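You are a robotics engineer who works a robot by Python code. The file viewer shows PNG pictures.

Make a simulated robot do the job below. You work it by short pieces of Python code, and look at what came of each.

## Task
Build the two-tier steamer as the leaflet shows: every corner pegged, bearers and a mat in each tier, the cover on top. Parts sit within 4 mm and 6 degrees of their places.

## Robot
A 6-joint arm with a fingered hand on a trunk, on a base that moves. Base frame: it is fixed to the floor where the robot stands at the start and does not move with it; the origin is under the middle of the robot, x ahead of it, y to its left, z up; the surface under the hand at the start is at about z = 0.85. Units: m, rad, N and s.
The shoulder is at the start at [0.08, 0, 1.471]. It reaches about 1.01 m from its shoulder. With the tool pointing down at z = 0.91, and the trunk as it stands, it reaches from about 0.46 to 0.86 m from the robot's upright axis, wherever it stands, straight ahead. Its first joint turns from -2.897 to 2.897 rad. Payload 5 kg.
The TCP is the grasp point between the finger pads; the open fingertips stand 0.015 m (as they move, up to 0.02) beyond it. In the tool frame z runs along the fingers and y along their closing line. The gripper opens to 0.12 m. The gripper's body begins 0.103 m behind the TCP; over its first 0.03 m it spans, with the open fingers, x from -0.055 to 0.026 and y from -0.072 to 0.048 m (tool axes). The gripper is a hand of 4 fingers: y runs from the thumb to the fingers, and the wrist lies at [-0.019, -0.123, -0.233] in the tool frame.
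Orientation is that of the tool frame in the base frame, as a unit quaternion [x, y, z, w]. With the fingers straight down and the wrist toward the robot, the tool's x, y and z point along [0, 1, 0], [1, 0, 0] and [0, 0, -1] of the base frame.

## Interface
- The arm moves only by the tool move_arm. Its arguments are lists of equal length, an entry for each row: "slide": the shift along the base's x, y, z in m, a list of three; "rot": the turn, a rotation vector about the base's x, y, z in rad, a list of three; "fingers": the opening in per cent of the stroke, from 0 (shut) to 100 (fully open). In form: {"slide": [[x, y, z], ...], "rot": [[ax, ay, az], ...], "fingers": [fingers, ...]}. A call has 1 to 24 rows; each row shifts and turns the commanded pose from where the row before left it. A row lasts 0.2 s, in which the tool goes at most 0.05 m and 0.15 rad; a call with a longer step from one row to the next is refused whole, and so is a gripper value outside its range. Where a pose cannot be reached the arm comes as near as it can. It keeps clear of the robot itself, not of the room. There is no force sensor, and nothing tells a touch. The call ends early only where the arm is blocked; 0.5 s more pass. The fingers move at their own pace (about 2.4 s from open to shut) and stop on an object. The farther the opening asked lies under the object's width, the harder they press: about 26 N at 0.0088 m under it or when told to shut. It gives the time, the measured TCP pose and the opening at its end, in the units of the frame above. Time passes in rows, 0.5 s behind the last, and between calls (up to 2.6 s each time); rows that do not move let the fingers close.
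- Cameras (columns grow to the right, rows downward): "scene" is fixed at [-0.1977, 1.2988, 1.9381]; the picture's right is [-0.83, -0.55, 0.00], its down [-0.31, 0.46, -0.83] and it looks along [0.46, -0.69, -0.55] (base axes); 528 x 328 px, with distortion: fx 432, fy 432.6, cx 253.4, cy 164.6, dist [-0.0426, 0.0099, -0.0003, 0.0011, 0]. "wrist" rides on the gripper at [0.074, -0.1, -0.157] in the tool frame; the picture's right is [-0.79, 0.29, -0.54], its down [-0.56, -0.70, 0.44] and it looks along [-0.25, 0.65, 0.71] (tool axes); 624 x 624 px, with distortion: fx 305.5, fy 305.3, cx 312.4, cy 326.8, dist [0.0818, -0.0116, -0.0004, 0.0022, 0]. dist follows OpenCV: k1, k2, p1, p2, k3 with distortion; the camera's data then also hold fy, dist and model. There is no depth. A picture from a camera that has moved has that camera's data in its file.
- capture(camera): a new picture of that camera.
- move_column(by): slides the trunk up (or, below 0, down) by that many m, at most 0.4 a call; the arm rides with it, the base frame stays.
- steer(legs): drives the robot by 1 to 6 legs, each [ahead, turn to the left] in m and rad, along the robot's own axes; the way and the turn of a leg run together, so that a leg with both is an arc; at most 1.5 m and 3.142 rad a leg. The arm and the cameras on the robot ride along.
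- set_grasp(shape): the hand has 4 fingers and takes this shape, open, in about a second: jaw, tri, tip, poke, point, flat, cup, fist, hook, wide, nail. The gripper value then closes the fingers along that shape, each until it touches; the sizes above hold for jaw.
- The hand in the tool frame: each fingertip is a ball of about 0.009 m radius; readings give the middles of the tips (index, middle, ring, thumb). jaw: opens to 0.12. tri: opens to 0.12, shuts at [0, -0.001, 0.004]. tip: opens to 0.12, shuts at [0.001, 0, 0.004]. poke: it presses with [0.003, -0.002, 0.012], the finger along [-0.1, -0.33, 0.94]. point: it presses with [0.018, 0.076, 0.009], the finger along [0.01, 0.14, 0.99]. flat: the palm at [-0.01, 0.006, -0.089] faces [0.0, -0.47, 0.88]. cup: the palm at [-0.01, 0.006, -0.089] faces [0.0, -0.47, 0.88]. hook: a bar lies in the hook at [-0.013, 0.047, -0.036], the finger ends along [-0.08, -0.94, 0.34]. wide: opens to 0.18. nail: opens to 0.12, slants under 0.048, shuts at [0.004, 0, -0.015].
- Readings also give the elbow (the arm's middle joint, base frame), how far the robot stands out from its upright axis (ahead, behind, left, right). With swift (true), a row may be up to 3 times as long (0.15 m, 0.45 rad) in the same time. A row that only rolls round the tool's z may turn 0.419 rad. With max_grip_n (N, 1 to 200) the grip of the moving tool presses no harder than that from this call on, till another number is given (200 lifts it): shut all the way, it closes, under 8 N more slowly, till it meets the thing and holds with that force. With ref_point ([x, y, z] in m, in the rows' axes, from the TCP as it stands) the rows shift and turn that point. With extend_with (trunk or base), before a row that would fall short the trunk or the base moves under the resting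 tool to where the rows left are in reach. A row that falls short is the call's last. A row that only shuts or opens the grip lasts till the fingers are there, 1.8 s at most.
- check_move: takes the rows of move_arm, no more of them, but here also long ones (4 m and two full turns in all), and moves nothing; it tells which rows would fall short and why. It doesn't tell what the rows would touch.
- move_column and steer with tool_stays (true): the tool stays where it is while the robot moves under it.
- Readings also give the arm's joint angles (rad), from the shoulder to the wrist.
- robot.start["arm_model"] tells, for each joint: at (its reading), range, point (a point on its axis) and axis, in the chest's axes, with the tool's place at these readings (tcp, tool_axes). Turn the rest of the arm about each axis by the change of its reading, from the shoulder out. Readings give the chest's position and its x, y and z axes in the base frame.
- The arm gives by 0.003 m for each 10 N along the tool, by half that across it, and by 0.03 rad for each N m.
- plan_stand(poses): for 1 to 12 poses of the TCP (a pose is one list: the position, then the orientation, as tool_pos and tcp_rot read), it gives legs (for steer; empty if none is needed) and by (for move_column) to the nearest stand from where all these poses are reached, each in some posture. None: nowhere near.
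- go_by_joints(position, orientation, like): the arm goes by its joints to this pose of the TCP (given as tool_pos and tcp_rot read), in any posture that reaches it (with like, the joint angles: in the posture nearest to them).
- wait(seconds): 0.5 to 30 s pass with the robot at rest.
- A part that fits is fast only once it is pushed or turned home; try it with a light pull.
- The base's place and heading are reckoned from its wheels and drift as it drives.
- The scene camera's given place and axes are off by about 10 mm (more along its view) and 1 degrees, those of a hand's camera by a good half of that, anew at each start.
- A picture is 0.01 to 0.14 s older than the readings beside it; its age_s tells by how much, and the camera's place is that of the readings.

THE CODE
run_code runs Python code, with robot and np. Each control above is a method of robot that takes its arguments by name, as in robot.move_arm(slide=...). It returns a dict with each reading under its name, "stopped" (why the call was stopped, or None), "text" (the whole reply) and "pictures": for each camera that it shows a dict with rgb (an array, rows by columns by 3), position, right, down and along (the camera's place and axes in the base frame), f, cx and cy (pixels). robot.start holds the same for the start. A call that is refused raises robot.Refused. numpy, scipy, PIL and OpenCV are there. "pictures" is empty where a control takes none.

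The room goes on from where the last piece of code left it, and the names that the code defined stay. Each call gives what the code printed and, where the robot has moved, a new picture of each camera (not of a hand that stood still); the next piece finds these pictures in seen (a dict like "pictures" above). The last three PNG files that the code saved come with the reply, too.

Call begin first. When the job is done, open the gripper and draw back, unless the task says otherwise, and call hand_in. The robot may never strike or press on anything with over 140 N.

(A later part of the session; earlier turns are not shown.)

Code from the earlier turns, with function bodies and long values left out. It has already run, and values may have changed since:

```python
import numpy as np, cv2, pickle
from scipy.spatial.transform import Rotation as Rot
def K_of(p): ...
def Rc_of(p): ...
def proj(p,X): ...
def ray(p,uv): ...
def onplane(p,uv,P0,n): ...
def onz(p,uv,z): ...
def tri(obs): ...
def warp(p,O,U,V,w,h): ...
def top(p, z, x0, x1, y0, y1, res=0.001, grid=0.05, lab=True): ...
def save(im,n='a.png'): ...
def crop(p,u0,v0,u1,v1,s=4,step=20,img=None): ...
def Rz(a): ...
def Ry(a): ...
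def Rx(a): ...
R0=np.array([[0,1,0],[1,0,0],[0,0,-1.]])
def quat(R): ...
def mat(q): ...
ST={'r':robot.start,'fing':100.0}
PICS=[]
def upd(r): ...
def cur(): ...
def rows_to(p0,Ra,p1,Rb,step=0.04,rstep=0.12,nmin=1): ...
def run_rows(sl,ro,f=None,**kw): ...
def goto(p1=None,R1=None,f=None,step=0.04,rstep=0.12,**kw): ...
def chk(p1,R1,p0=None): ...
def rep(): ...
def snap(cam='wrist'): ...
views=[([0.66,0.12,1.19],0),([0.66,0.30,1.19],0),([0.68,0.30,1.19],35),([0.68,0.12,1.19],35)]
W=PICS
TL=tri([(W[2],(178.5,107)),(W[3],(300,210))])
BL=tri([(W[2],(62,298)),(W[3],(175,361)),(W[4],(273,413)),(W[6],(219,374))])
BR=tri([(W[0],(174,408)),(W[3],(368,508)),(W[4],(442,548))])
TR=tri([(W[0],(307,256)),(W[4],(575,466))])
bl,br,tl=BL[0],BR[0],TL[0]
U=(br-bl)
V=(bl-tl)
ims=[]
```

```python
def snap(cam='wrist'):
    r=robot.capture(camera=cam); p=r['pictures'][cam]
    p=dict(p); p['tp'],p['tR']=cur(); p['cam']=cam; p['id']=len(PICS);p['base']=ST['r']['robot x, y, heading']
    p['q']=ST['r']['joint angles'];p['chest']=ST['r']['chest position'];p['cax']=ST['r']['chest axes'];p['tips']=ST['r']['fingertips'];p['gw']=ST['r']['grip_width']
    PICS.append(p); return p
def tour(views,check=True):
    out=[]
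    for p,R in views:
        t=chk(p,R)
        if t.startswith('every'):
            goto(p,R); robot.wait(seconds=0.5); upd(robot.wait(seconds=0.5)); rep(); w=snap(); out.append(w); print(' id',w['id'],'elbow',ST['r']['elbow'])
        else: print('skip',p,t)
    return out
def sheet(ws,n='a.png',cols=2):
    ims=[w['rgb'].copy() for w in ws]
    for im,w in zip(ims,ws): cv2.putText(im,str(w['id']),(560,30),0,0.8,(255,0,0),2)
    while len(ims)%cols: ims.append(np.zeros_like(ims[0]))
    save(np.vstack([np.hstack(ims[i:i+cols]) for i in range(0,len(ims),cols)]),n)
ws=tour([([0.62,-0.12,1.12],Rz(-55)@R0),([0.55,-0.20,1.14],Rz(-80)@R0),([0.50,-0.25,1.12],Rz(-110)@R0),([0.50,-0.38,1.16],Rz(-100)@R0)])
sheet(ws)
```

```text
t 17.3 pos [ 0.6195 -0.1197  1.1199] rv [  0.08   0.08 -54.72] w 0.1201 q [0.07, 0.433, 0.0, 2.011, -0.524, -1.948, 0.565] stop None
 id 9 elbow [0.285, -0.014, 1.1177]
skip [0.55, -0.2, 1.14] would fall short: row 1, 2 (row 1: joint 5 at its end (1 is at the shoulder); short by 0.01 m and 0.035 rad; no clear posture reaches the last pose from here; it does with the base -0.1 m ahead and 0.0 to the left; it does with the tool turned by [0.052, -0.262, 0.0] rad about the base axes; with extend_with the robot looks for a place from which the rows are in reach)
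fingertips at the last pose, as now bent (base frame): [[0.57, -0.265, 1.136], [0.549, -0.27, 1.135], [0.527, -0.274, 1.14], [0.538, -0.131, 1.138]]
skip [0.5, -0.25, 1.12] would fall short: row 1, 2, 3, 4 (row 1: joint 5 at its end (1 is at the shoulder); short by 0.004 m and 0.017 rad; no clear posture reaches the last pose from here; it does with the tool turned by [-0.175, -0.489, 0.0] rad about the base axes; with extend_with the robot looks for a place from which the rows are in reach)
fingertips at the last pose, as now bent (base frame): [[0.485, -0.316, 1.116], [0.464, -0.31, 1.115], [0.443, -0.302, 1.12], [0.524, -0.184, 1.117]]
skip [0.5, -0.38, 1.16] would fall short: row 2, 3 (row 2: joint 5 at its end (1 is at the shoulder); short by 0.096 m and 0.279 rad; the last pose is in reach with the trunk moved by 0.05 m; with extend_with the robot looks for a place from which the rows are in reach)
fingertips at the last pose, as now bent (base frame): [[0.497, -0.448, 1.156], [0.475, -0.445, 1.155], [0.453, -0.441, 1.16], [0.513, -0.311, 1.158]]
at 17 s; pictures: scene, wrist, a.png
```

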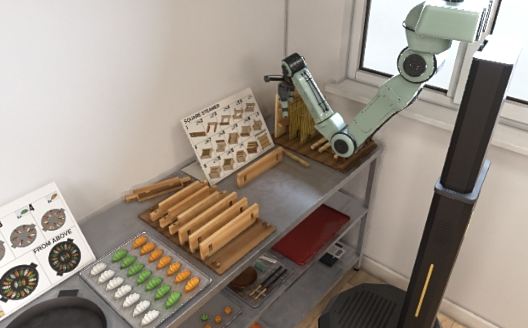

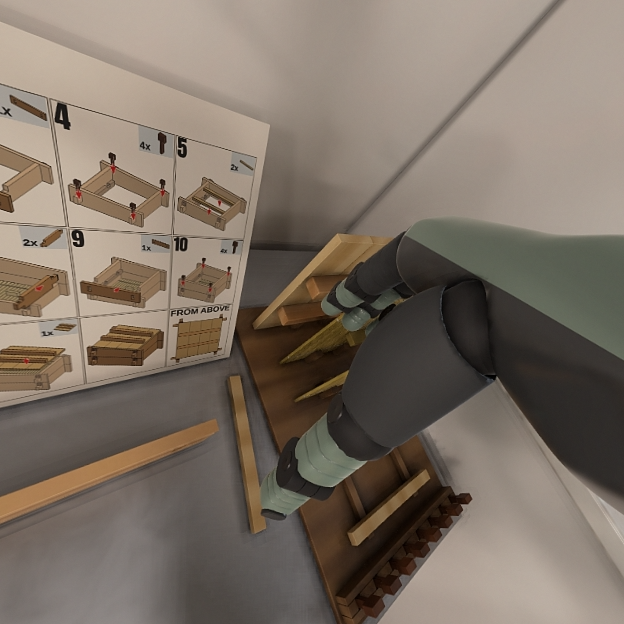

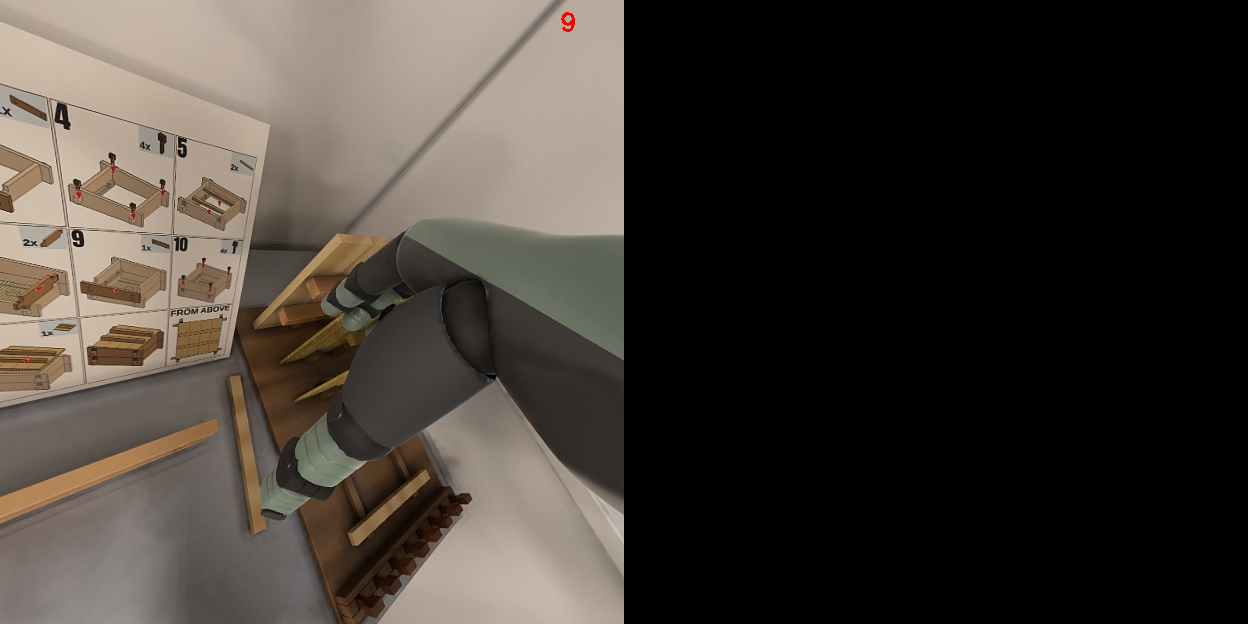

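```python
lib3=r'''
from scipy.optimize import least_squares
AM=robot.start['arm_model']
JI=[0,1,3,4,5,6]
QLO=np.array([AM['range'][i][0] for i in JI]);QHI=np.array([AM['range'][i][1] for i in JI])
QAT=np.array([AM['at'][i] for i in JI]);JP=np.array([AM['point'][i] for i in JI]);JA=np.array([AM['axis'][i] for i in JI]);JA/=np.linalg.norm(JA,axis=1,keepdims=True)
def orth(R):
    u,s,vt=np.linalg.svd(R);return u@vt
TR0=orth(np.array(AM['tool_axes']).T);TP0=np.array(AM['tcp'])
def rodr(a,t):
    K=np.array([[0,-a[2],a[1]],[a[2],0,-a[0]],[-a[1],a[0],0]]);return np.eye(3)+np.sin(t)*K+(1-np.cos(t))*K@K
def fk(q,full=False):
    R=np.eye(3);t=np.zeros(3);pts=[];axs=[]
    for i in range(6):
        pts.append(R@JP[i]+t);axs.append(R@JA[i])
        Ri=rodr(JA[i],q[i]-QAT[i]); t=t+R@(JP[i]-Ri@JP[i]); R=R@Ri
    if full: return R@TP0+t,R@TR0,np.array(pts),np.array(axs)
    return R@TP0+t,R@TR0
def q6(r=None):
    r=r or ST['r']; return np.array(r['joint angles'])[JI]
def chest(r=None):
    r=r or ST['r']; return np.array(r['chest position']),orth(np.array(r['chest axes']).T)
def ik(p,R,q0=None,ch=None):
    cp,cR=ch or chest(); q=np.array(q6() if q0 is None else q0,float)
    pl=cR.T@(np.array(p)-cp);Rl=cR.T@R
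    for it in range(60):
        a,b,pts,axs=fk(q,True)
        e=np.r_[pl-a,0.3*Rot.from_matrix(Rl@b.T).as_rotvec()]
        if np.linalg.norm(e)<1e-5:break
        J=np.vstack([np.cross(axs,a-pts).T,0.3*axs.T])
        dq=np.linalg.solve(J.T@J+1e-5*np.eye(6),J.T@e)
        m=np.abs(dq).max()
        if m>0.3:dq*=0.3/m
        q+=dq
    marg=np.minimum(q-QLO,QHI-q).min()
    if np.linalg.norm(e)>1e-3: marg=-9
    return q,marg
'''
open('lib3.py','w').write(lib3); exec(lib3)
for i in range(4):
    r=upd(robot.wait(seconds=0.5)); cp,cR=chest(); a,b=fk(q6()); print(r['tool_pos'],r['tcp_rot'],r['joint angles'],cp,cR@a+cp,np.degrees(Rot.from_matrix(cR@b@R0.T).as_rotvec()))
print(r['text'])
# reach map tool-down, for chest heights
for cz in (1.47,1.56):
  for z in (0.9,1.0,1.1,1.2):
    for yaw in (0,90,-90):
        s=''
        for x in np.arange(0.3,0.96,0.05):
            q,m=ik([x,0,z],Rz(yaw)@R0,q0=[0,0.6,1.7,0,-1.7,-np.radians(yaw)],ch=(np.array([0,0,cz]),np.eye(3))); s+=' %5.2f'%m
        print(cz,z,yaw,s)
```

```text
[0.6195, -0.1198, 1.1199] [0.953, 0.303, 0.0, -0.001] [0.07, 0.433, 0.0, 2.011, -0.524, -1.948, 0.565] [-0.0015  0.0003  1.4705] [ 0.6179 -0.1202  1.1198] [  0.0417   0.0521 -54.7681]
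[0.6195, -0.1198, 1.1199] [0.953, 0.303, 0.0, -0.001] [0.07, 0.433, 0.0, 2.011, -0.524, -1.948, 0.565] [-0.0015  0.0003  1.4705] [ 0.6179 -0.1202  1.1198] [  0.0417   0.0521 -54.7681]
[0.6195, -0.1198, 1.1199] [0.953, 0.303, 0.0, -0.001] [0.07, 0.433, 0.0, 2.011, -0.524, -1.948, 0.565] [-0.0015  0.0003  1.4705] [ 0.6179 -0.1202  1.1198] [  0.0417   0.0521 -54.7681]
[0.6195, -0.1198, 1.1199] [0.953, 0.303, 0.0, -0.001] [0.07, 0.433, 0.0, 2.011, -0.524, -1.948, 0.565] [-0.0015  0.0003  1.4705] [ 0.6179 -0.1202  1.1198] [  0.0417   0.0521 -54.7681]
clock: 19.4
tool_pos: [0.6195, -0.1198, 1.1199]
tcp_rot: [0.953, 0.303, 0.0, -0.001]
grip_width: 0.1201
shape: jaw
fingertips: [[0.0086, 0.0678, 0.003], [-0.0139, 0.0688, 0.0054], [-0.0357, 0.0688, -0.0002], [-0.0001, -0.0693, 0.0019]]
joint angles: [0.07, 0.433, 0.0, 2.011, -0.524, -1.948, 0.565]
elbow: [0.285, -0.014, 1.1177]
trunk travel left (down, up): [-0.75, 0.09]
robot x, y, heading: [0.001, -0.0023, 0.003]
stands out: [0.679, 0.296, 0.338, 0.338]
chest position: [-0.0015, 0.0003, 1.4705]
chest axes: [[1.0, 0.0, -0.0001], [0.0, 1.0, 0.0], [0.0001, 0.0, 1.0]]
1.47 0.9 0   0.17  0.23  0.30  0.39  0.49  0.61  0.74  0.80  0.85  0.92  1.01  0.65 -9.00 -9.00
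1.47 0.9 90  -0.09 -0.06 -0.03  0.01  0.06  0.11  0.18  0.27  0.42 -9.00 -9.00 -9.00 -9.00 -9.00
1.47 0.9 -90  -0.12 -0.09 -0.05 -0.02  0.02  0.07  0.13  0.20  0.30  0.47 -9.00 -9.00 -9.00 -9.00
1.47 1.0 0  -0.11 -0.04  0.05  0.15  0.27  0.39  0.48  0.52  0.58  0.65  0.75  0.87  0.57 -9.00
1.47 1.0 90  -0.33 -0.29 -0.25 -0.20 -0.15 -0.10 -0.03  0.06  0.16  0.35 -9.00 -9.00 -9.00 -9.00
1.47 1.0 -90  -0.37 -0.32 -0.28 -0.24 -0.19 -0.14 -0.08 -0.01  0.08  0.19  0.29 -9.00 -9.00 -9.00
1.47 1.1 0  -0.37 -0.27 -0.15 -0.03  0.09  0.13  0.19  0.25  0.33  0.41  0.51  0.63  0.80 -9.00
1.47 1.1 90  -0.53 -0.48 -0.43 -0.39 -0.33 -0.27 -0.20 -0.12 -0.02  0.12 -9.00 -9.00 -9.00 -9.00
1.47 1.1 -90  -0.57 -0.52 -0.47 -0.42 -0.37 -0.32 -0.26 -0.18 -0.10  0.01  0.16 -9.00 -9.00 -9.00
1.47 1.2 0  -0.80 -0.61 -0.49 -0.38 -0.28 -0.19 -0.10 -0.00  0.09  0.20  0.31  0.44  0.61  0.34
1.47 1.2 90  -0.54 -0.55 -0.53 -0.50 -0.46 -0.40 -0.34 -0.26 -0.16 -0.03  0.23 -9.00 -9.00 -9.00
1.47 1.2 -90  -0.53 -0.55 -0.54 -0.52 -0.49 -0.44 -0.39 -0.32 -0.24 -0.13  0.01 -9.00 -9.00 -9.00
1.56 0.9 0   0.45  0.50  0.56  0.64  0.74  0.85  0.99  1.06  1.12  0.96  0.60 -9.00 -9.00 -9.00
1.56 0.9 90   0.12  0.15  0.18  0.22  0.26  0.33  0.41  0.54 -9.00 -9.00 -9.00 -9.00 -9.00 -9.00
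1.56 0.9 -90   0.10  0.13  0.16  0.19  0.23  0.28  0.34  0.43  0.38 -9.00 -9.00 -9.00 -9.00 -9.00
1.56 1.0 0   0.15  0.20  0.27  0.36  0.46  0.58  0.72  0.77  0.82  0.89  0.99  0.70 -9.00 -9.00
1.56 1.0 90  -0.12 -0.08 -0.05 -0.01  0.03  0.09  0.16  0.25  0.39 -9.00 -9.00 -9.00 -9.00 -9.00
1.56 1.0 -90  -0.14 -0.11 -0.08 -0.04 -0.00  0.05  0.10  0.18  0.27  0.44 -9.00 -9.00 -9.00 -9.00
1.56 1.1 0  -0.13 -0.07  0.02  0.13  0.25  0.38  0.45  0.49  0.55  0.63  0.72  0.85  0.61 -9.00
1.56 1.1 90  -0.36 -0.31 -0.27 -0.22 -0.17 -0.11 -0.05  0.04  0.14  0.32 -9.00 -9.00 -9.00 -9.00
1.56 1.1 -90  -0.39 -0.35 -0.30 -0.26 -0.21 -0.16 -0.10 -0.03  0.06  0.17  0.39 -9.00 -9.00 -9.00
1.56 1.2 0  -0.39 -0.29 -0.17 -0.04  0.05  0.10  0.16  0.22  0.30  0.39  0.49  0.61  0.78 -9.00
1.56 1.2 90  -0.54 -0.50 -0.45 -0.40 -0.35 -0.29 -0.22 -0.14 -0.04  0.10 -9.00 -9.00 -9.00 -9.00
1.56 1.2 -90  -0.58 -0.53 -0.49 -0.44 -0.39 -0.33 -0.27 -0.20 -0.12 -0.01  0.14 -9.00 -9.00 -9.00
at 19 s; pictures: scene, wrist
```

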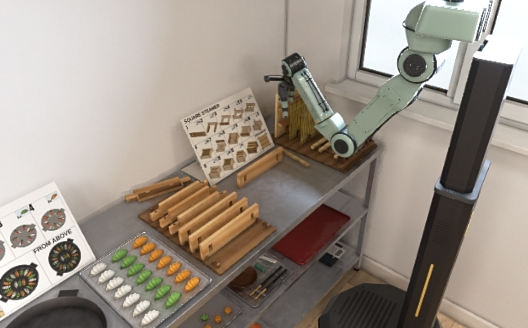

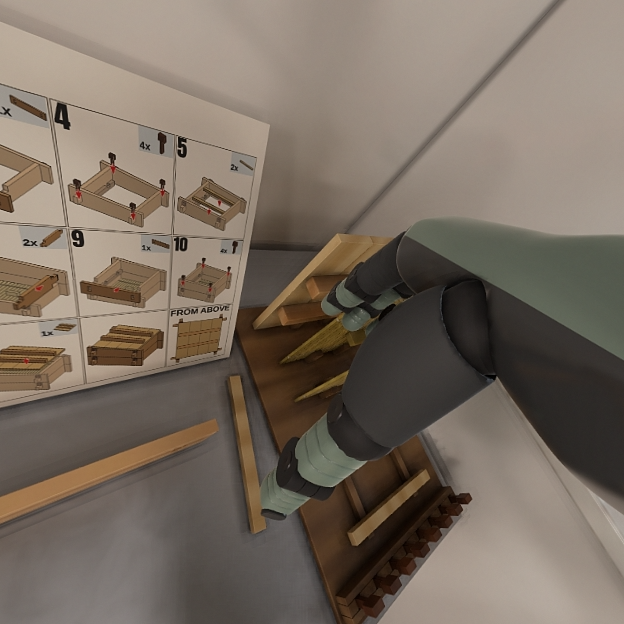

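```python
r=upd(robot.move_column(by=0.085)); print(r['text'])
ws=tour([([0.55,-0.20,1.14],Rz(-60)@R0),([0.50,-0.30,1.10],Rz(-80)@R0),([0.42,-0.38,1.08],Rz(-60)@R0),([0.42,-0.42,1.12],Rz(-20)@R0)])
sheet(ws)
```

```text
clock: 21.0
tool_pos: [0.6198, -0.12, 1.2031]
tcp_rot: [0.953, 0.303, 0.0, -0.001]
grip_width: 0.1201
shape: jaw
fingertips: [[0.0086, 0.0678, 0.003], [-0.0139, 0.0688, 0.0054], [-0.0357, 0.0688, -0.0002], [-0.0001, -0.0693, 0.0019]]
joint angles: [0.07, 0.433, 0.0, 2.011, -0.524, -1.948, 0.565]
elbow: [0.2868, -0.0137, 1.204]
trunk travel left (down, up): [-0.835, 0.005]
robot x, y, heading: [0.001, -0.0023, 0.003]
stands out: [0.68, 0.296, 0.338, 0.338]
chest position: [-0.0006, 0.0002, 1.5551]
chest axes: [[1.0, 0.0, -0.0003], [0.0, 1.0, 0.0], [0.0003, 0.0, 1.0]]
t 23.4 pos [ 0.5491 -0.1992  1.1409] rv [ -0.08   0.08 -59.87] w 0.1201 q [0.258, 0.232, 0.0, 2.1, -0.456, -1.815, 0.557] stop None
 id 10 elbow [0.2063, -0.0334, 1.1703]
t 25.9 pos [ 0.5009 -0.2994  1.1012] rv [ -0.18   0.   -79.79] w 0.1201 q [0.445, 0.211, 0.0, 1.984, -0.522, -1.754, 0.733] stop None
 id 11 elbow [0.1926, -0.0506, 1.166]
t 28.0 pos [ 0.4199 -0.3811  1.0799] rv [  0.25  -0.08 -60.57] w 0.1201 q [0.826, 0.11, 0.0, 2.056, -0.134, -1.531, 0.194] stop None
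 id 12 elbow [0.1369, -0.0573, 1.1546]
t 30.6 pos [ 0.4197 -0.4208  1.1186] rv [ -0.33   0.   -19.63] w 0.1201 q [1.068, 0.302, 0.0, 1.92, 0.412, -1.695, -0.565] stop None
 id 13 elbow [0.155, -0.1371, 1.1772]
at 31 s; pictures: scene, wrist, a.png
```

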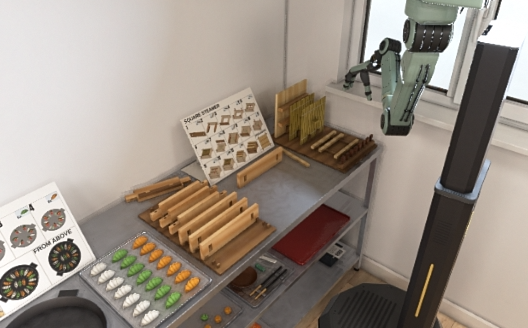

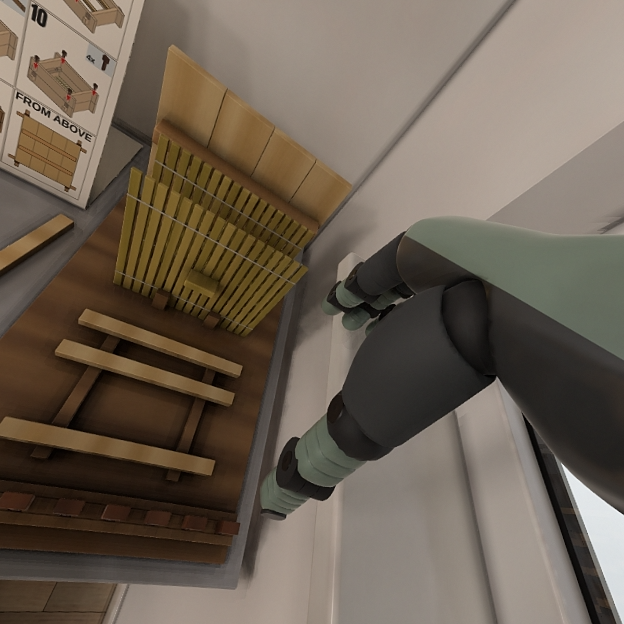

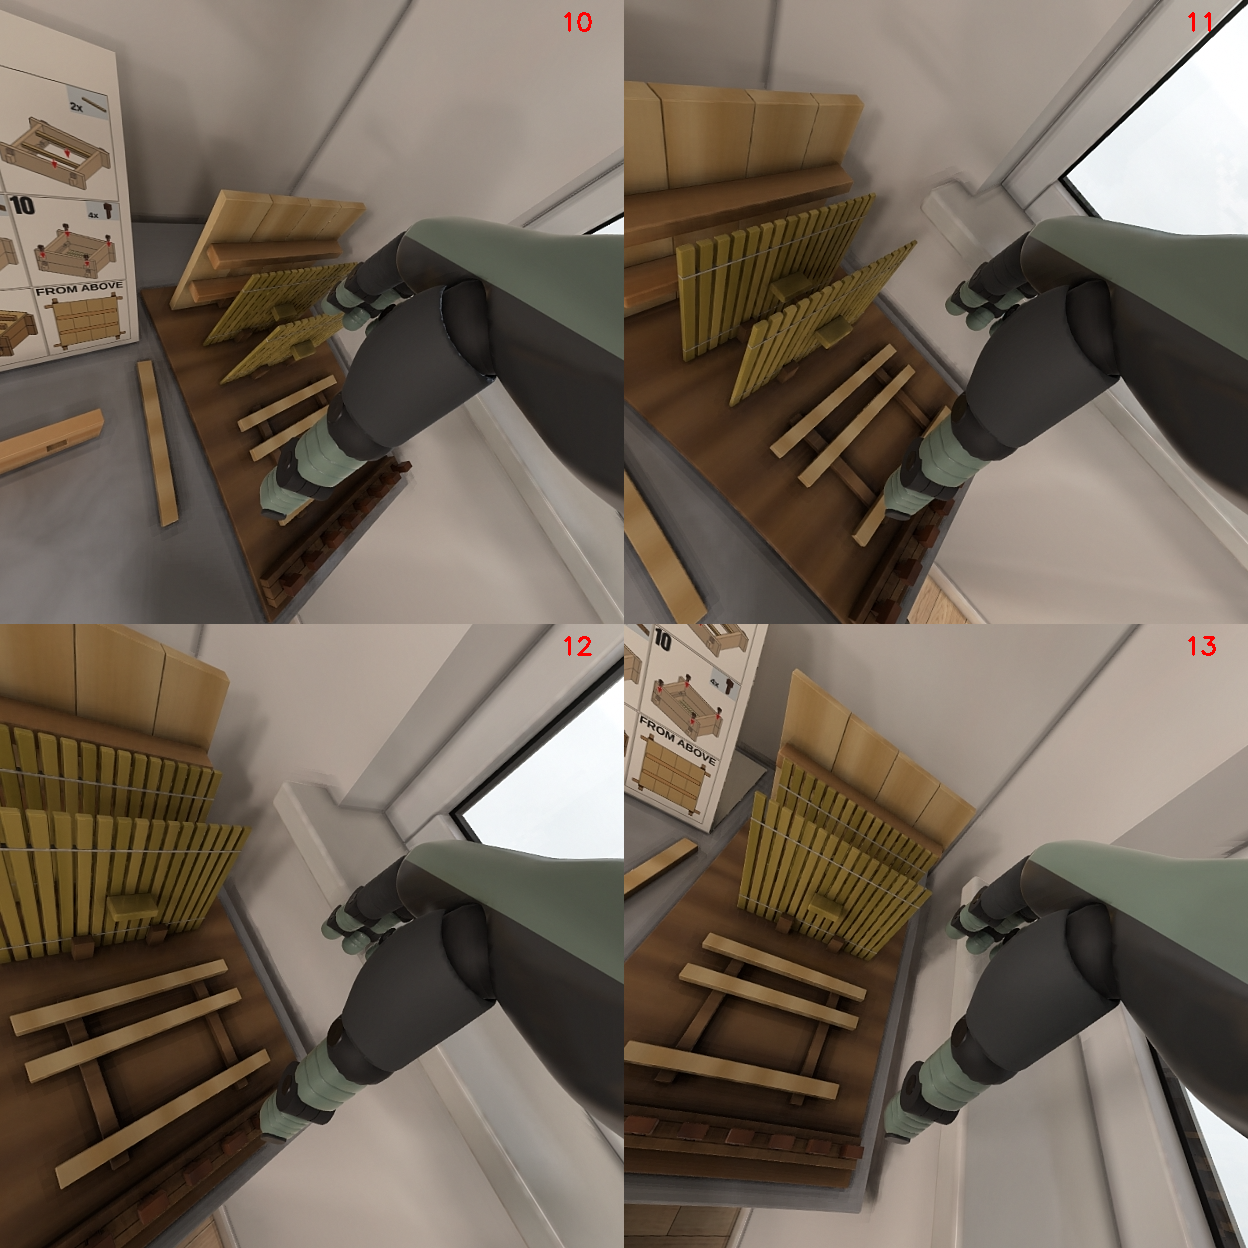

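```python
goto([0.50,-0.25,1.16],Rz(-10)@R0)
V_=[([0.55,-0.15,1.12],Rz(0)@R0),([0.55,-0.15,1.12],Rz(-25)@R0),([0.58,-0.12,1.08],Rz(20)@R0),([0.62,-0.10,1.08],Ry(-20)@R0),([0.60,-0.08,1.12],Rx(20)@Rz(-10)@R0),
([0.60,-0.02,1.08],Rz(-40)@Ry(-15)@R0),([0.66,0.03,1.10],Rz(-65)@R0),([0.66,0.10,1.12],Rz(-50)@Rx(-15)@R0),([0.66,-0.08,1.06],Rz(-15)@Ry(12)@R0),([0.52,-0.08,1.02],Rz(-15)@R0),([0.66,-0.12,1.2],Rz(-30)@R0)]
for p,R in V_: print(ik(p,R)[1].round(2),end=' ')
ws=tour(V_)
sheet(ws,cols=4); im=cv2.imread('a.png');cv2.imwrite('a.png',cv2.resize(im,None,fx=0.6,fy=0.6,interpolation=cv2.INTER_AREA))
```

```text
0.32 0.35 0.37 0.56 0.36 0.57 0.15 0.07 0.4 0.47 0.22 t 34.3 pos [ 0.5499 -0.1496  1.1189] rv [0.   0.   0.16] w 0.1201 q [0.456, 0.162, 0.0, 2.121, 0.272, -1.688, -0.342] stop None
 id 14 elbow [0.1763, -0.0438, 1.1603]
t 36.5 pos [ 0.5495 -0.1511  1.123 ] rv [  0.    -0.16 -25.16] w 0.1201 q [0.319, 0.126, 0.0, 2.176, -0.07, -1.658, 0.091] stop None
 id 15 elbow [0.1658, -0.0266, 1.157]
t 39.4 pos [ 0.5806 -0.1194  1.0777] rv [-0.08  0.08 20.2 ] w 0.1201 q [0.429, 0.209, 0.0, 1.92, 0.438, -1.632, -0.641] stop None
 id 16 elbow [0.1896, -0.0515, 1.1642]
t 41.9 pos [ 0.6203 -0.0998  1.0809] rv [ -0.08 -19.95  -0.08] w 0.1201 q [0.333, 0.005, 0.0, 2.007, 0.319, -1.066, -0.346] stop None
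 id 17 elbow [0.1171, -0.0142, 1.1486]
t 44.4 pos [ 0.5998 -0.0809  1.1197] rv [20.14  1.55 -9.87] w 0.1201 q [0.382, 0.227, 0.0, 1.986, 0.396, -1.648, 0.056] stop None
 id 18 elbow [0.1999, -0.0483, 1.1675]
t 47.3 pos [ 0.5987 -0.0191  1.0798] rv [ -5.22 -14.35 -39.64] w 0.1201 q [-0.216, 0.052, 0.0, 2.002, -0.681, -1.433, 0.784] stop None
 id 19 elbow [0.14, 0.0139, 1.1471]
t 49.8 pos [0.6612 0.0293 1.0995] rv [  0.09   0.09 -65.18] w 0.1201 q [-0.253, 0.45, 0.0, 1.618, -0.665, -1.862, 1.126] stop None
 id 20 elbow [0.2878, 0.052, 1.207]
t 52.1 pos [0.6603 0.1003 1.1198] rv [-14.43   6.55 -49.93] w 0.1201 q [-0.394, 0.578, 0.0, 1.449, -0.752, -1.936, 0.869] stop None
 id 21 elbow [0.3144, 0.0989, 1.2354]
t 54.9 pos [ 0.6605 -0.0801  1.06  ] rv [  1.87  11.97 -14.57] w 0.1201 q [0.161, 0.393, 0.0, 1.649, -0.038, -1.609, 0.089] stop None
 id 22 elbow [0.2672, -0.0326, 1.1943]
t 57.2 pos [ 0.5186 -0.08    1.0218] rv [  0.24   0.08 -15.27] w 0.1201 q [0.208, -0.098, 0.0, 2.103, -0.033, -1.363, 0.056] stop None
 id 23 elbow [0.0825, 0.0001, 1.1472]
t 60.0 pos [ 0.6608 -0.1207  1.1981] rv [ -0.33  -0.16 -29.74] w 0.1201 q [0.161, 0.454, 0.0, 1.95, -0.222, -1.78, 0.239] stop None
 id 24 elbow [0.2909, -0.0351, 1.2049]
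at 60 s; pictures: scene, wrist, a.png
```

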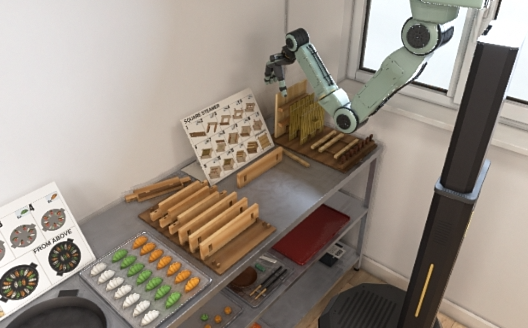

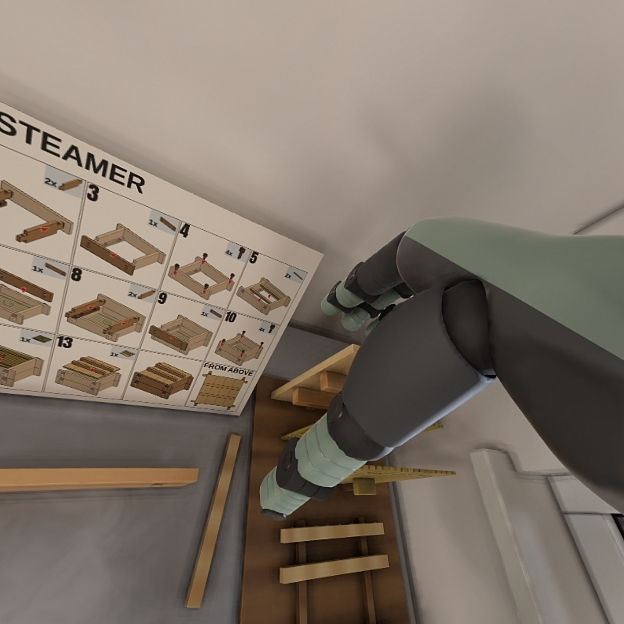

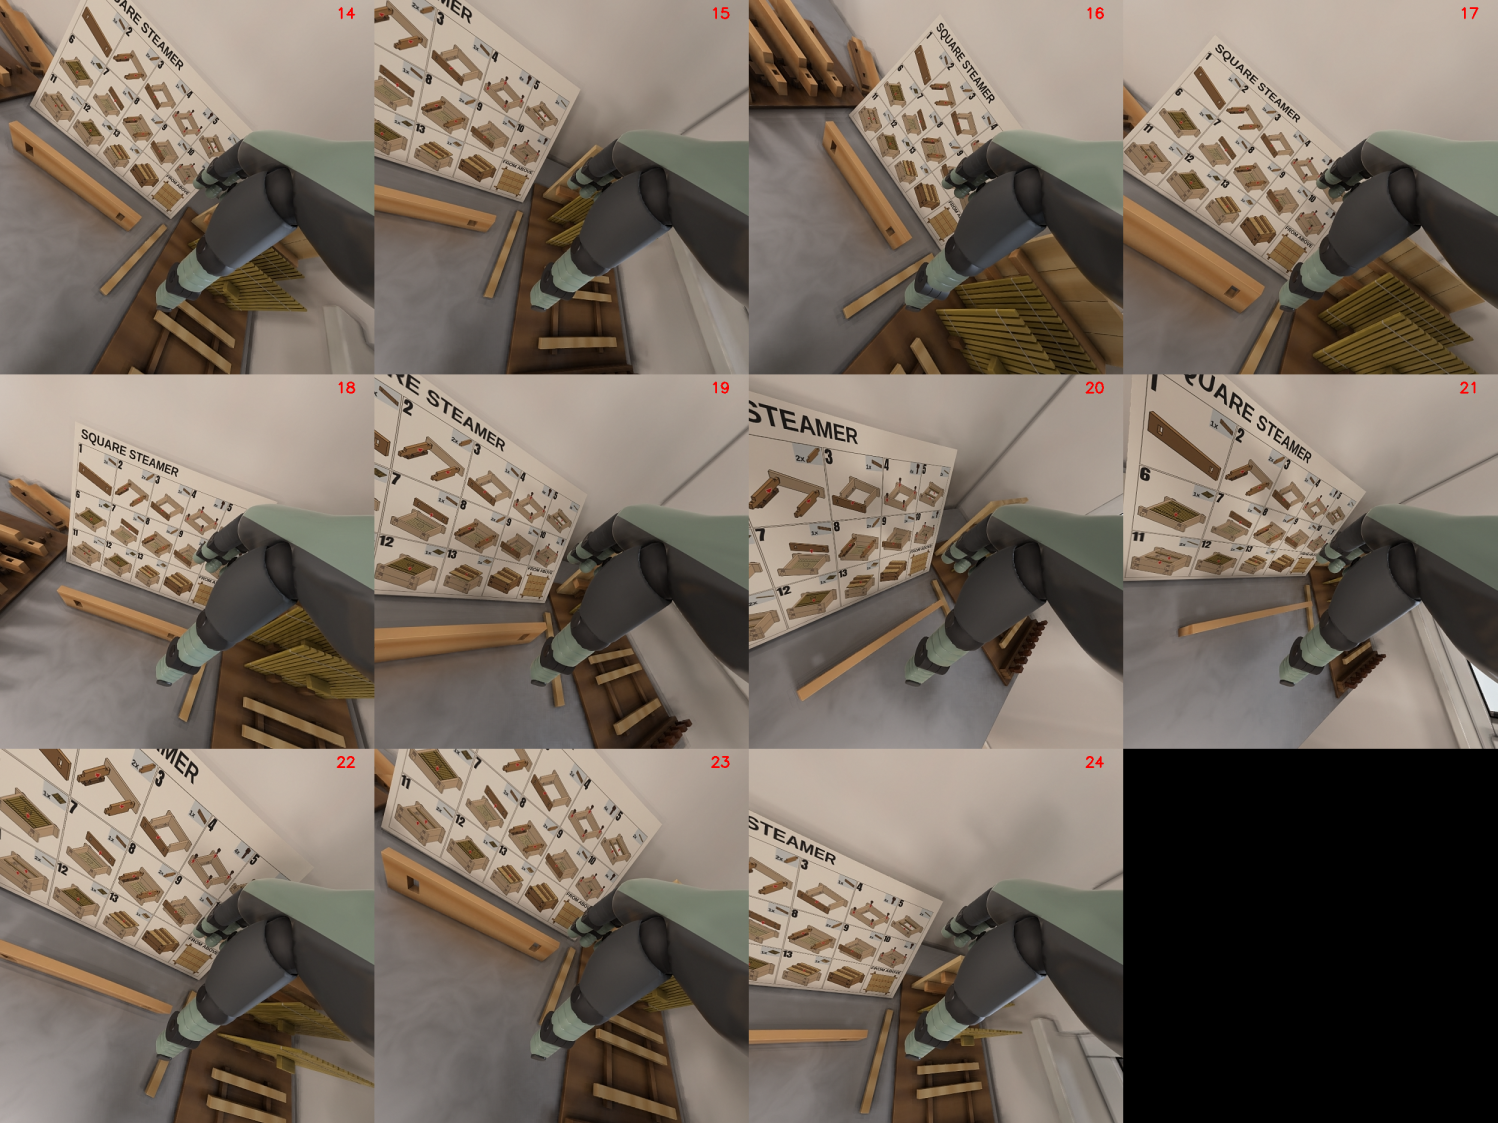

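```python
WP=[p for p in PICS if p['cam']=='wrist']
tt=np.array([p['tR'].T@(p['position']-p['tp']) for p in WP]); rr=Rot.from_matrix([p['tR'].T@Rc_of(p).T for p in WP])
HT0=tt.mean(0);HR0=rr.mean().as_matrix();print(HT0,tt.std(0),np.degrees((rr*rr.mean().inv()).as_rotvec().std(0)))
HM=np.zeros((624,624),np.uint8)
cv2.fillPoly(HM,[np.array([(624,225),(440,208),(400,222),(345,265),(312,300),(320,325),(345,342),(325,400),(280,440),(252,490),(258,525),(300,525),(345,495),(400,462),(495,395),(550,465),(624,530)])],1)
LU=U/np.linalg.norm(U);LV=V-LU*(V@LU);LV/=np.linalg.norm(LV);LO=tl.copy()
RES=0.0005;LW,LH=840,594
def gray(im): return cv2.cvtColor(im,cv2.COLOR_RGB2GRAY).astype(np.float32)
def rectL(p,mask=HM):
    j,i=np.meshgrid(np.arange(LW),np.arange(LH))
    X=LO+j[...,None]*RES*LU+i[...,None]*RES*LV
    uv=proj(p,X).astype(np.float32)
    g=cv2.remap(gray(p['rgb']),uv[...,0],uv[...,1],cv2.INTER_CUBIC)
    m=cv2.remap((1-mask).astype(np.uint8),uv[...,0],uv[...,1],cv2.INTER_NEAREST,borderValue=0)
    m&=(((X-p['position'])@Rc_of(p)[2])>0.03).astype(np.uint8)
    sc=np.sqrt(np.abs(np.gradient(uv[...,0],axis=1)*np.gradient(uv[...,1],axis=0)-np.gradient(uv[...,0],axis=0)*np.gradient(uv[...,1],axis=1)))
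    return g,m,sc
def subpix(r):
    _,mx,_,(x,y)=cv2.minMaxLoc(r)
    if x<1 or y<1 or x>r.shape[1]-2 or y>r.shape[0]-2: return None
    gx=(r[y,x+1]-r[y,x-1])/2;gy=(r[y+1,x]-r[y-1,x])/2
    H=np.array([[r[y,x+1]-2*mx+r[y,x-1],(r[y+1,x+1]-r[y+1,x-1]-r[y-1,x+1]+r[y-1,x-1])/4],[0,r[y+1,x]-2*mx+r[y-1,x]]]);H[1,0]=H[0,1]
    if np.linalg.det(H)<=0: return None
    d=-np.linalg.solve(H,[gx,gy])
    if np.abs(d).max()>1.2: return None
    return x+d[0],y+d[1],mx
def matchL(p,ref,refm,pts,S=20,h=16,thr=0.8,mask=HM):
    g,m,sc=rectL(p,mask); g=cv2.GaussianBlur(g,(0,0),1.0); out=[]
    gp=cv2.copyMakeBorder(g,60,60,60,60,cv2.BORDER_REPLICATE);mp=cv2.copyMakeBorder(m,60,60,60,60,cv2.BORDER_REPLICATE)
    for k,(x,y) in enumerate(pts):
        T=ref[y-h:y+h+1,x-h:x+h+1]
        if not mp[y+60,x+60]: continue
        r=cv2.matchTemplate(gp[y+60-h-S:y+60+h+S+1,x+60-h-S:x+60+h+S+1],T,cv2.TM_CCOEFF_NORMED)
        s=subpix(r)
        if s is None or s[2]<thr: continue
        xx,yy=x+s[0]-S,y+s[1]-S
        if mp[int(yy)+60-h:int(yy)+60+h+1,int(xx)+60-h:int(xx)+60+h+1].min()==0: continue
        out.append((k,proj(p,LO+xx*RES*LU+yy*RES*LV)))
    return out
g,m,sc=rectL(PICS[17]); ref=cv2.GaussianBlur(g,(0,0),1.0); refm=cv2.erode(m,np.ones((37,37),np.uint8));refm[:20]=0;refm[-20:]=0;refm[:,:20]=0;refm[:,-20:]=0
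LP=cv2.goodFeaturesToTrack(ref,220,0.02,22,mask=refm,blockSize=15).reshape(-1,2).astype(int)
OB={}
for p in WP:
    o=matchL(p,ref,refm,LP); print(p['id'],len(o),end='; ')
    if len(o)>=15: OB[p['id']]=o
pickle.dump(PICS,open('pics.pkl','wb'))
```

```text
[ 0.0738 -0.0997 -0.1572] [0.0008 0.0009 0.0011] [0.0924 0.0864 0.0946]
0 126; 2 170; 3 80; 4 59; 5 78; 6 85; 7 131; 8 72; 9 67; 10 19; 11 0; 12 0; 13 16; 14 173; 15 113; 16 146; 17 182; 18 160; 19 137; 20 109; 21 171; 22 137; 23 141; 24 114;
at 60 s; pictures: none, as the robot has not moved
```

```python
from scipy.sparse import lil_matrix
def withpose(p,c,Rc):  # Rc columns = right,down,along
    q=dict(p);q['position']=np.array(c);q['right'],q['down'],q['along']=Rc[:,0],Rc[:,1],Rc[:,2];return q
def pj(p,c,Rc,X):
    Xc=(X-c)@Rc;x=Xc[:,0]/Xc[:,2];y=Xc[:,1]/Xc[:,2]
    k1,k2,p1,p2,k3=p['dist']; r2=x*x+y*y; f=1+k1*r2+k2*r2*r2
    return np.c_[p['f']*(x*f+2*p1*x*y+p2*(r2+2*x*x))+p['cx'],p['fy']*(y*f+p1*(r2+2*y*y)+2*p2*x*y)+p['cy']]
def rv2m(v): return Rot.from_rotvec(v).as_matrix()
def BA(OB,L2,cams,pri):
    ids=list(OB);n=len(ids);N=len(L2)
    ks={i:np.array([k for k,_ in OB[i]]) for i in ids};uv={i:np.array([u for _,u in OB[i]]) for i in ids}
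    def un(x):
        C={i:(cams[i][0]+x[6*a:6*a+3],rv2m(x[6*a+3:6*a+6])@cams[i][1]) for a,i in enumerate(ids)}
        o=6*n; ht=HT0+x[o:o+3];hR=HR0@rv2m(x[o+3:o+6]); lo=LO+x[o+6:o+9];dR=rv2m(x[o+9:o+12]);l2=L2+x[o+12:].reshape(-1,2)
        return C,ht,hR,lo,dR@LU,dR@LV,l2
    def res(x):
        C,ht,hR,lo,lu,lv,l2=un(x);X=lo+l2[:,:1]*lu+l2[:,1:]*lv;out=[]
        for i in ids:
            out.append(((pj(PICS[i],*C[i],X[ks[i]])-uv[i])/0.2).ravel())
            tp,tR=pri[i]
            out.append((C[i][0]-(tp+tR@ht))/0.0006);out.append(Rot.from_matrix(C[i][1]@(tR@hR).T).as_rotvec()/0.002)
        out.append(x[6*n+12:]/0.01)
        return np.concatenate(out)
    x0=np.zeros(6*n+12+2*N);M=len(res(x0));S=lil_matrix((M,len(x0)),dtype=int);r=0
    for a,i in enumerate(ids):
        m=2*len(ks[i]);S[r:r+m+6,6*a:6*a+6]=1;S[r:r+m,6*n+6:6*n+12]=1
        for b,k in enumerate(ks[i]):S[r+2*b:r+2*b+2,6*n+12+2*k:6*n+14+2*k]=1
        S[r+m:r+m+6,6*n:6*n+6]=1;r+=m+6
    for k in range(2*N):S[r+k,6*n+12+k]=1
    from scipy.optimize._numdiff import approx_derivative,group_columns
    grp=group_columns(S);x=x0
    for it in range(8):
        f=res(x);J=approx_derivative(res,x,method='2-point',abs_step=1e-7,sparsity=(S,grp))
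        w=1/np.sqrt(1+(f/(2.5 if it>1 else 30))**2)
        Jw=J.multiply(w[:,None]).tocsr();x=x-np.linalg.solve((Jw.T@Jw).toarray(),Jw.T@(f*w))
    f=res(x);print('med res px',np.median(np.abs(f))*0.2,'rms',np.sqrt(np.mean(f**2))*0.2)
    return un(x)
def camtool(p):
    tR=Rc_of(p).T@HR0.T; return p['position']-tR@HT0,tR
def avgtool(p):
    a,A=camtool(p); return (a+p['tp'])/2,Rot.from_matrix([A,p['tR']]).mean().as_matrix()
cams={i:(PICS[i]['position'],Rc_of(PICS[i]).T) for i in OB};pri={i:avgtool(PICS[i]) for i in OB}
C,HT,HR,lo,lu,lv,L2=BA(OB,LP*RES,cams,pri)
print('HT',HT,HT-HT0,'dR',np.degrees(Rot.from_matrix(HR0.T@HR).as_rotvec()))
def tooltrue(c,Rc): tR=Rc@HR.T; return c-tR@HT,tR
E=[]
for i in OB:
    p=PICS[i];t,tR=tooltrue(*C[i]);a,A=camtool(p)
    row=[(p['tp']-t)*1e3,np.degrees(Rot.from_matrix(p['tR']@tR.T).as_rotvec()),(a-t)*1e3,np.degrees(Rot.from_matrix(A@tR.T).as_rotvec())]
    if 'q' in p:
        cR=orth(np.array(p['cax']).T);f,F=fk(np.array(p['q'])[JI]);row+=[(cR@f+p['chest']-t)*1e3,np.degrees(Rot.from_matrix(cR@F@tR.T).as_rotvec())]
    print(i,*[r.round(2) for r in row])
```

```text
med res px 0.020954306027825886 rms 0.08893480019093294
HT [ 0.0728 -0.1098 -0.1542] [-0.001  -0.0101  0.003 ] dR [-0.0405  0.1941  0.151 ]
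0 [-0.78 -0.72 -0.63] [-0.06 -0.03 -0.02] [-1.61  0.27 -0.19] [ 0.01  0.1  -0.07]
2 [-0.12 -0.51  0.72] [-0.   -0.01  0.01] [-1.03 -1.05  0.09] [-0.05  0.08 -0.04]
3 [ 0.97 -0.68  0.46] [-0.08 -0.06 -0.04] [-1.11 -0.21  0.26] [ 0.01  0.03 -0.08]
4 [0.36 0.74 0.18] [-0.01 -0.03 -0.1 ] [-0.06  0.18  1.41] [ 0.02 -0.06  0.01]
5 [ 0.19  0.49 -0.36] [ 0.03 -0.02 -0.04] [-0.27 -0.57  0.81] [-0.07  0.06  0.  ]
6 [-0.85  0.6  -0.29] [ 0.05  0.01 -0.07] [ 0.18 -0.42 -0.71] [-0.    0.02  0.04]
7 [-0.02 -0.31  0.38] [ 0.11 -0.09  0.13] [0.11 0.12 0.69] [ 0.07 -0.09  0.06]
8 [ 0.27 -0.74  0.04] [-0.11 -0.03  0.03] [-0.11  0.31  0.24] [-0.11 -0.   -0.01]
9 [-0.18  0.47  0.13] [-0.   -0.03 -0.02] [ 0.65 -0.73 -1.08] [-0.   -0.05  0.  ] [-1.63 -0.05 -0.01] [-0.05 -0.04 -0.07]
10 [-0.7   0.96 -0.37] [ 0.06  0.08 -0.02] [ 0.65 -0.24 -0.36] [ 0.04 -0.03  0.1 ] [-1.35  0.4   0.29] [-0.01 -0.09 -0.03]
13 [ 0.4   0.07 -1.01] [-0.02  0.   -0.03] [-0.12 -0.02  1.35] [ 0.01 -0.07  0.05] [0.88 0.99 0.74] [0.04 0.   0.04]
14 [ 0.13  0.74 -0.14] [-0.09 -0.07  0.01] [ 0.87 -0.93  0.68] [ 0.01  0.04 -0.12] [-0.3   0.54  0.22] [ 0.04  0.11 -0.03]
15 [ 0.17 -0.71  1.99] [-0.12 -0.04  0.01] [ 0.06 -0.01 -0.72] [-0.08  0.05 -0.  ] [ 1.17  0.83 -0.98] [ 0.02 -0.01  0.05]
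16 [-0.17  0.05 -0.39] [-0.05  0.04  0.09] [ 0.12  0.7  -0.7 ] [ 0.08  0.08 -0.01] [ 0.46  0.65 -0.5 ] [0.04 0.03 0.05]
17 [ 0.71  0.54 -0.43] [-0.07  0.06 -0.09] [-0.06 -0.89 -0.36] [-0.03 -0.09  0.  ] [ 0.67  0.75 -1.38] [-0.06  0.04  0.06]
18 [ 0.1   0.14 -0.05] [0.1  0.06 0.07] [ 1.08  0.07 -0.14] [-0.04 -0.07  0.01] [ 0.84  0.24 -0.36] [-0.03 -0.05 -0.04]
19 [-0.28 -0.71 -0.55] [-0.   -0.1   0.05] [ 0.3  -0.43 -0.07] [0.04 0.02 0.06] [-0.77 -0.54 -0.21] [-0.06  0.08 -0.02]
20 [ 0.1  -0.17 -0.46] [ 0.04 -0.07  0.08] [-0.57  0.92 -0.43] [-0.05  0.05 -0.08] [-0.46  0.03 -0.11] [-0.02 -0.05  0.04]
21 [ 0.67 -0.51 -0.52] [-0.12  0.12 -0.02] [ 0.27  0.47 -0.03] [0.05 0.01 0.04] [-0.86 -0.79 -0.2 ] [ 0.07 -0.03 -0.01]
22 [ 0.19  0.19 -0.15] [ 0.1  -0.01  0.11] [-0.5   0.42  0.05] [-0.02  0.11 -0.08] [-1.4  -0.58 -0.34] [-0.01  0.05 -0.07]
23 [-0.99 -0.31  0.9 ] [ 0.08 -0.02 -0.07] [ 0.71 -0.25  0.24] [ 0.01 -0.02  0.01] [-0.93 -0.21 -0.51] [ 0.06  0.02 -0.07]
24 [-0.25  0.64 -0.59] [ 0.07 -0.   -0.04] [0.74 0.31 0.84] [-0.06 -0.    0.09] [-0.24 -0.22  0.09] [ 0.03 -0.06  0.02]
at 60 s; pictures: none, as the robot has not moved
```

```python
LO,LU,LV=lo,lu,lv
print(LO,LU,LV)
def fixcam(p):
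    t,tR=avgtool(p); return withpose(p,t+tR@HT,tR@HR)
acc=np.zeros((LH,LW));wa=np.zeros((LH,LW))
for i in OB:
    g,m,sc=rectL(withpose(PICS[i],*C[i]))
    if i in(23,): m[520:]=0
    w=cv2.GaussianBlur(cv2.erode(m,np.ones((15,15),np.uint8),borderValue=0).astype(np.float32),(0,0),3)*m*np.minimum(sc,0.9)**4
    bg=cv2.GaussianBlur(cv2.dilate(g*m,np.ones((25,25))),(0,0),12)/np.maximum(cv2.GaussianBlur(cv2.dilate(m.astype(np.float32),np.ones((25,25))),(0,0),12),1e-3)
    acc+=w*g/np.maximum(bg,1)*200;wa+=w
MOS=(acc/np.maximum(wa,1e-9)).astype(np.float32)
save(cv2.resize(np.clip(MOS,0,255).astype(np.uint8),None,fx=1.7,fy=1.7,interpolation=cv2.INTER_CUBIC),'a.png')
ref=cv2.GaussianBlur(MOS,(0,0),1.0);refm=np.zeros((LH,LW),np.uint8);refm[22:-24,22:-22]=1
LP=cv2.goodFeaturesToTrack(ref,260,0.02,22,mask=refm,blockSize=15).reshape(-1,2).astype(int);print(len(LP))
p=PICS[24];im=crop(p,220,240,420,560,s=3)
for tp_ in p['tips']:
    for (ht,hr,col) in ((HT,HR,(0,255,0)),(HT0,HR0,(255,0,0))):
        uv=pj(p,ht,hr,np.array([tp_]))[0];d=np.linalg.norm(np.array(tp_)-ht)
        cv2.circle(im,(int((uv[0]-220)*3),int((uv[1]-240)*3)),int(3*305*0.009/d),col,1)
save(im,'b.png')
```

```text
[0.9169 0.1894 1.1121] [-0.1294 -0.9916 -0.002 ] [-0.4943  0.0663 -0.8668]
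216
at 60 s; pictures: a.png, b.png
```

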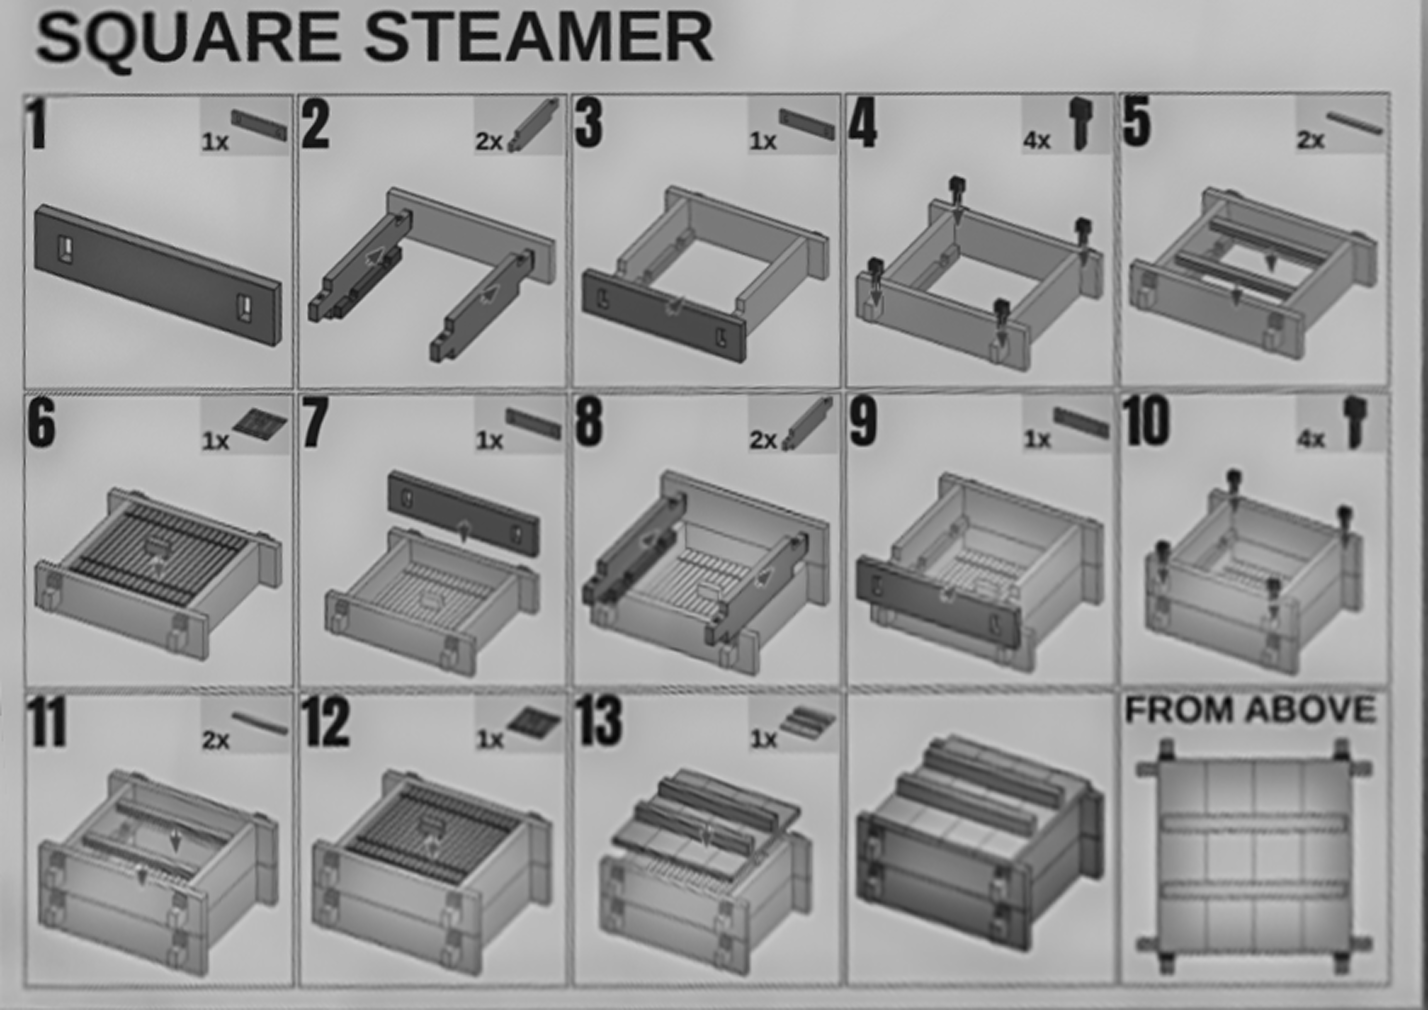

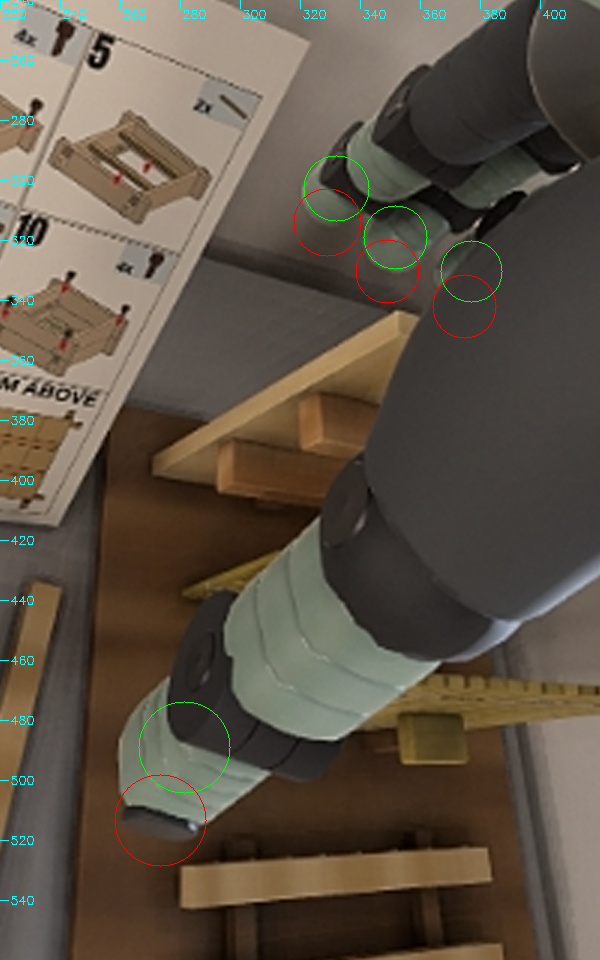

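```python
def locate(p,mask=None,verbose=False,prior=None):
    mask=HM if mask is None else mask
    t,tR=prior or avgtool(p); c0,R0_=t+tR@HT,tR@HR; c,Rc=c0,R0_; n=0
    for S in (10,4):
        o=matchL(withpose(p,c,Rc),ref,refm,LP,S=S,mask=mask,thr=0.85)
        n=len(o)
        if n<6: break
        X=np.array([LO+LP[k][0]*RES*LU+LP[k][1]*RES*LV for k,_ in o]);uv=np.array([u for _,u in o])
        def res(x):
            cc,RR=c0+x[:3],rv2m(x[3:])@R0_
            tt=cc-RR@HR.T@HT
            return np.r_[((pj(p,cc,RR,X)-uv)/0.2).ravel(),(tt-t)/0.0004,x[3:]/0.001]
        s=least_squares(res,np.zeros(6),loss='soft_l1',x_scale=0.001);c,Rc=c0+s.x[:3],rv2m(s.x[3:])@R0_
    q=withpose(p,c,Rc);q['nL']=n;q['T'],q['TR']=tooltrue(c,Rc)
    if verbose: print('loc',p['id'],n,((q['T']-t)*1e3).round(2),np.degrees(Rot.from_matrix(q['TR']@tR.T).as_rotvec()).round(2))
    return q
goto([0.62,0.0,1.15],R0)
V_=[([0.62,0.12,1.08],Rz(30)@R0),([0.60,0.22,1.08],Rz(10)@R0),([0.74,0.20,1.08],Rz(20)@R0),([0.80,0.25,1.06],Rz(-5)@Ry(-10)@R0),([0.70,0.36,1.08],Rz(-20)@R0),([0.50,0.30,1.08],Rz(0)@R0),([0.50,0.16,1.06],Rz(50)@R0),([0.66,0.12,1.04],Rz(70)@R0)]
for p,R in V_: print(ik(p,R)[1].round(2),end=' ')
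ws=tour(V_)
sheet(ws[:4],'a.png');sheet(ws[4:],'b.png')
```

```text
0.49 0.51 0.7 0.97 0.55 0.36 0.4 0.4 t 64.1 pos [0.6215 0.1195 1.0813] rv [ 0.33  0.16 29.84] w 0.1201 q [-0.093, 0.246, 0.0, 1.874, 0.257, -1.524, -0.361] stop None
 id 25 elbow [0.2161, 0.0115, 1.1679]
t 66.3 pos [0.5977 0.2199 1.0785] rv [ 0.    0.16 10.07] w 0.1201 q [-0.421, 0.23, 0.0, 1.894, -0.147, -1.497, 0.209] stop None
 id 26 elbow [0.2012, 0.0542, 1.1687]
t 69.1 pos [0.7413 0.2004 1.0785] rv [ 0.   -0.16 19.79] w 0.1197 q [-0.25, 0.531, 0.0, 1.419, 0.059, -1.304, -0.093] stop None
 id 27 elbow [0.3124, 0.0585, 1.2228]
t 71.6 pos [0.8015 0.2488 1.0604] rv [-0.41 -9.82 -5.03] w 0.1197 q [-0.414, 0.62, 0.0, 1.133, -0.421, -1.04, 0.579] stop None
 id 28 elbow [0.3266, 0.1083, 1.2441]
t 73.9 pos [0.6989 0.3632 1.0797] rv [  0.08  -0.08 -19.95] w 0.1197 q [-0.66, 0.693, 0.0, 1.127, -0.538, -1.456, 0.972] stop None
 id 29 elbow [0.3104, 0.1762, 1.266]
t 76.4 pos [0.4997 0.2984 1.0799] rv [0.   0.   0.16] w 0.1197 q [-0.754, 0.157, 0.0, 1.993, -0.424, -1.641, 0.609] stop None
 id 30 elbow [0.1538, 0.0681, 1.1574]
t 79.5 pos [0.5014 0.1592 1.0605] rv [-0.17 -0.33 49.87] w 0.1197 q [-0.147, 0.026, 0.0, 2.094, 0.41, -1.599, -0.602] stop None
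 id 31 elbow [0.1283, 0.0069, 1.1502]
t 82.0 pos [0.6596 0.1199 1.0398] rv [ 0.09  0.26 70.08] w 0.1197 q [0.0, 0.475, 0.0, 1.396, 0.599, -1.614, -1.117] stop None
 id 32 elbow [0.3013, 0.0006, 1.2098]
at 82 s; pictures: scene, wrist, a.png, b.png
```

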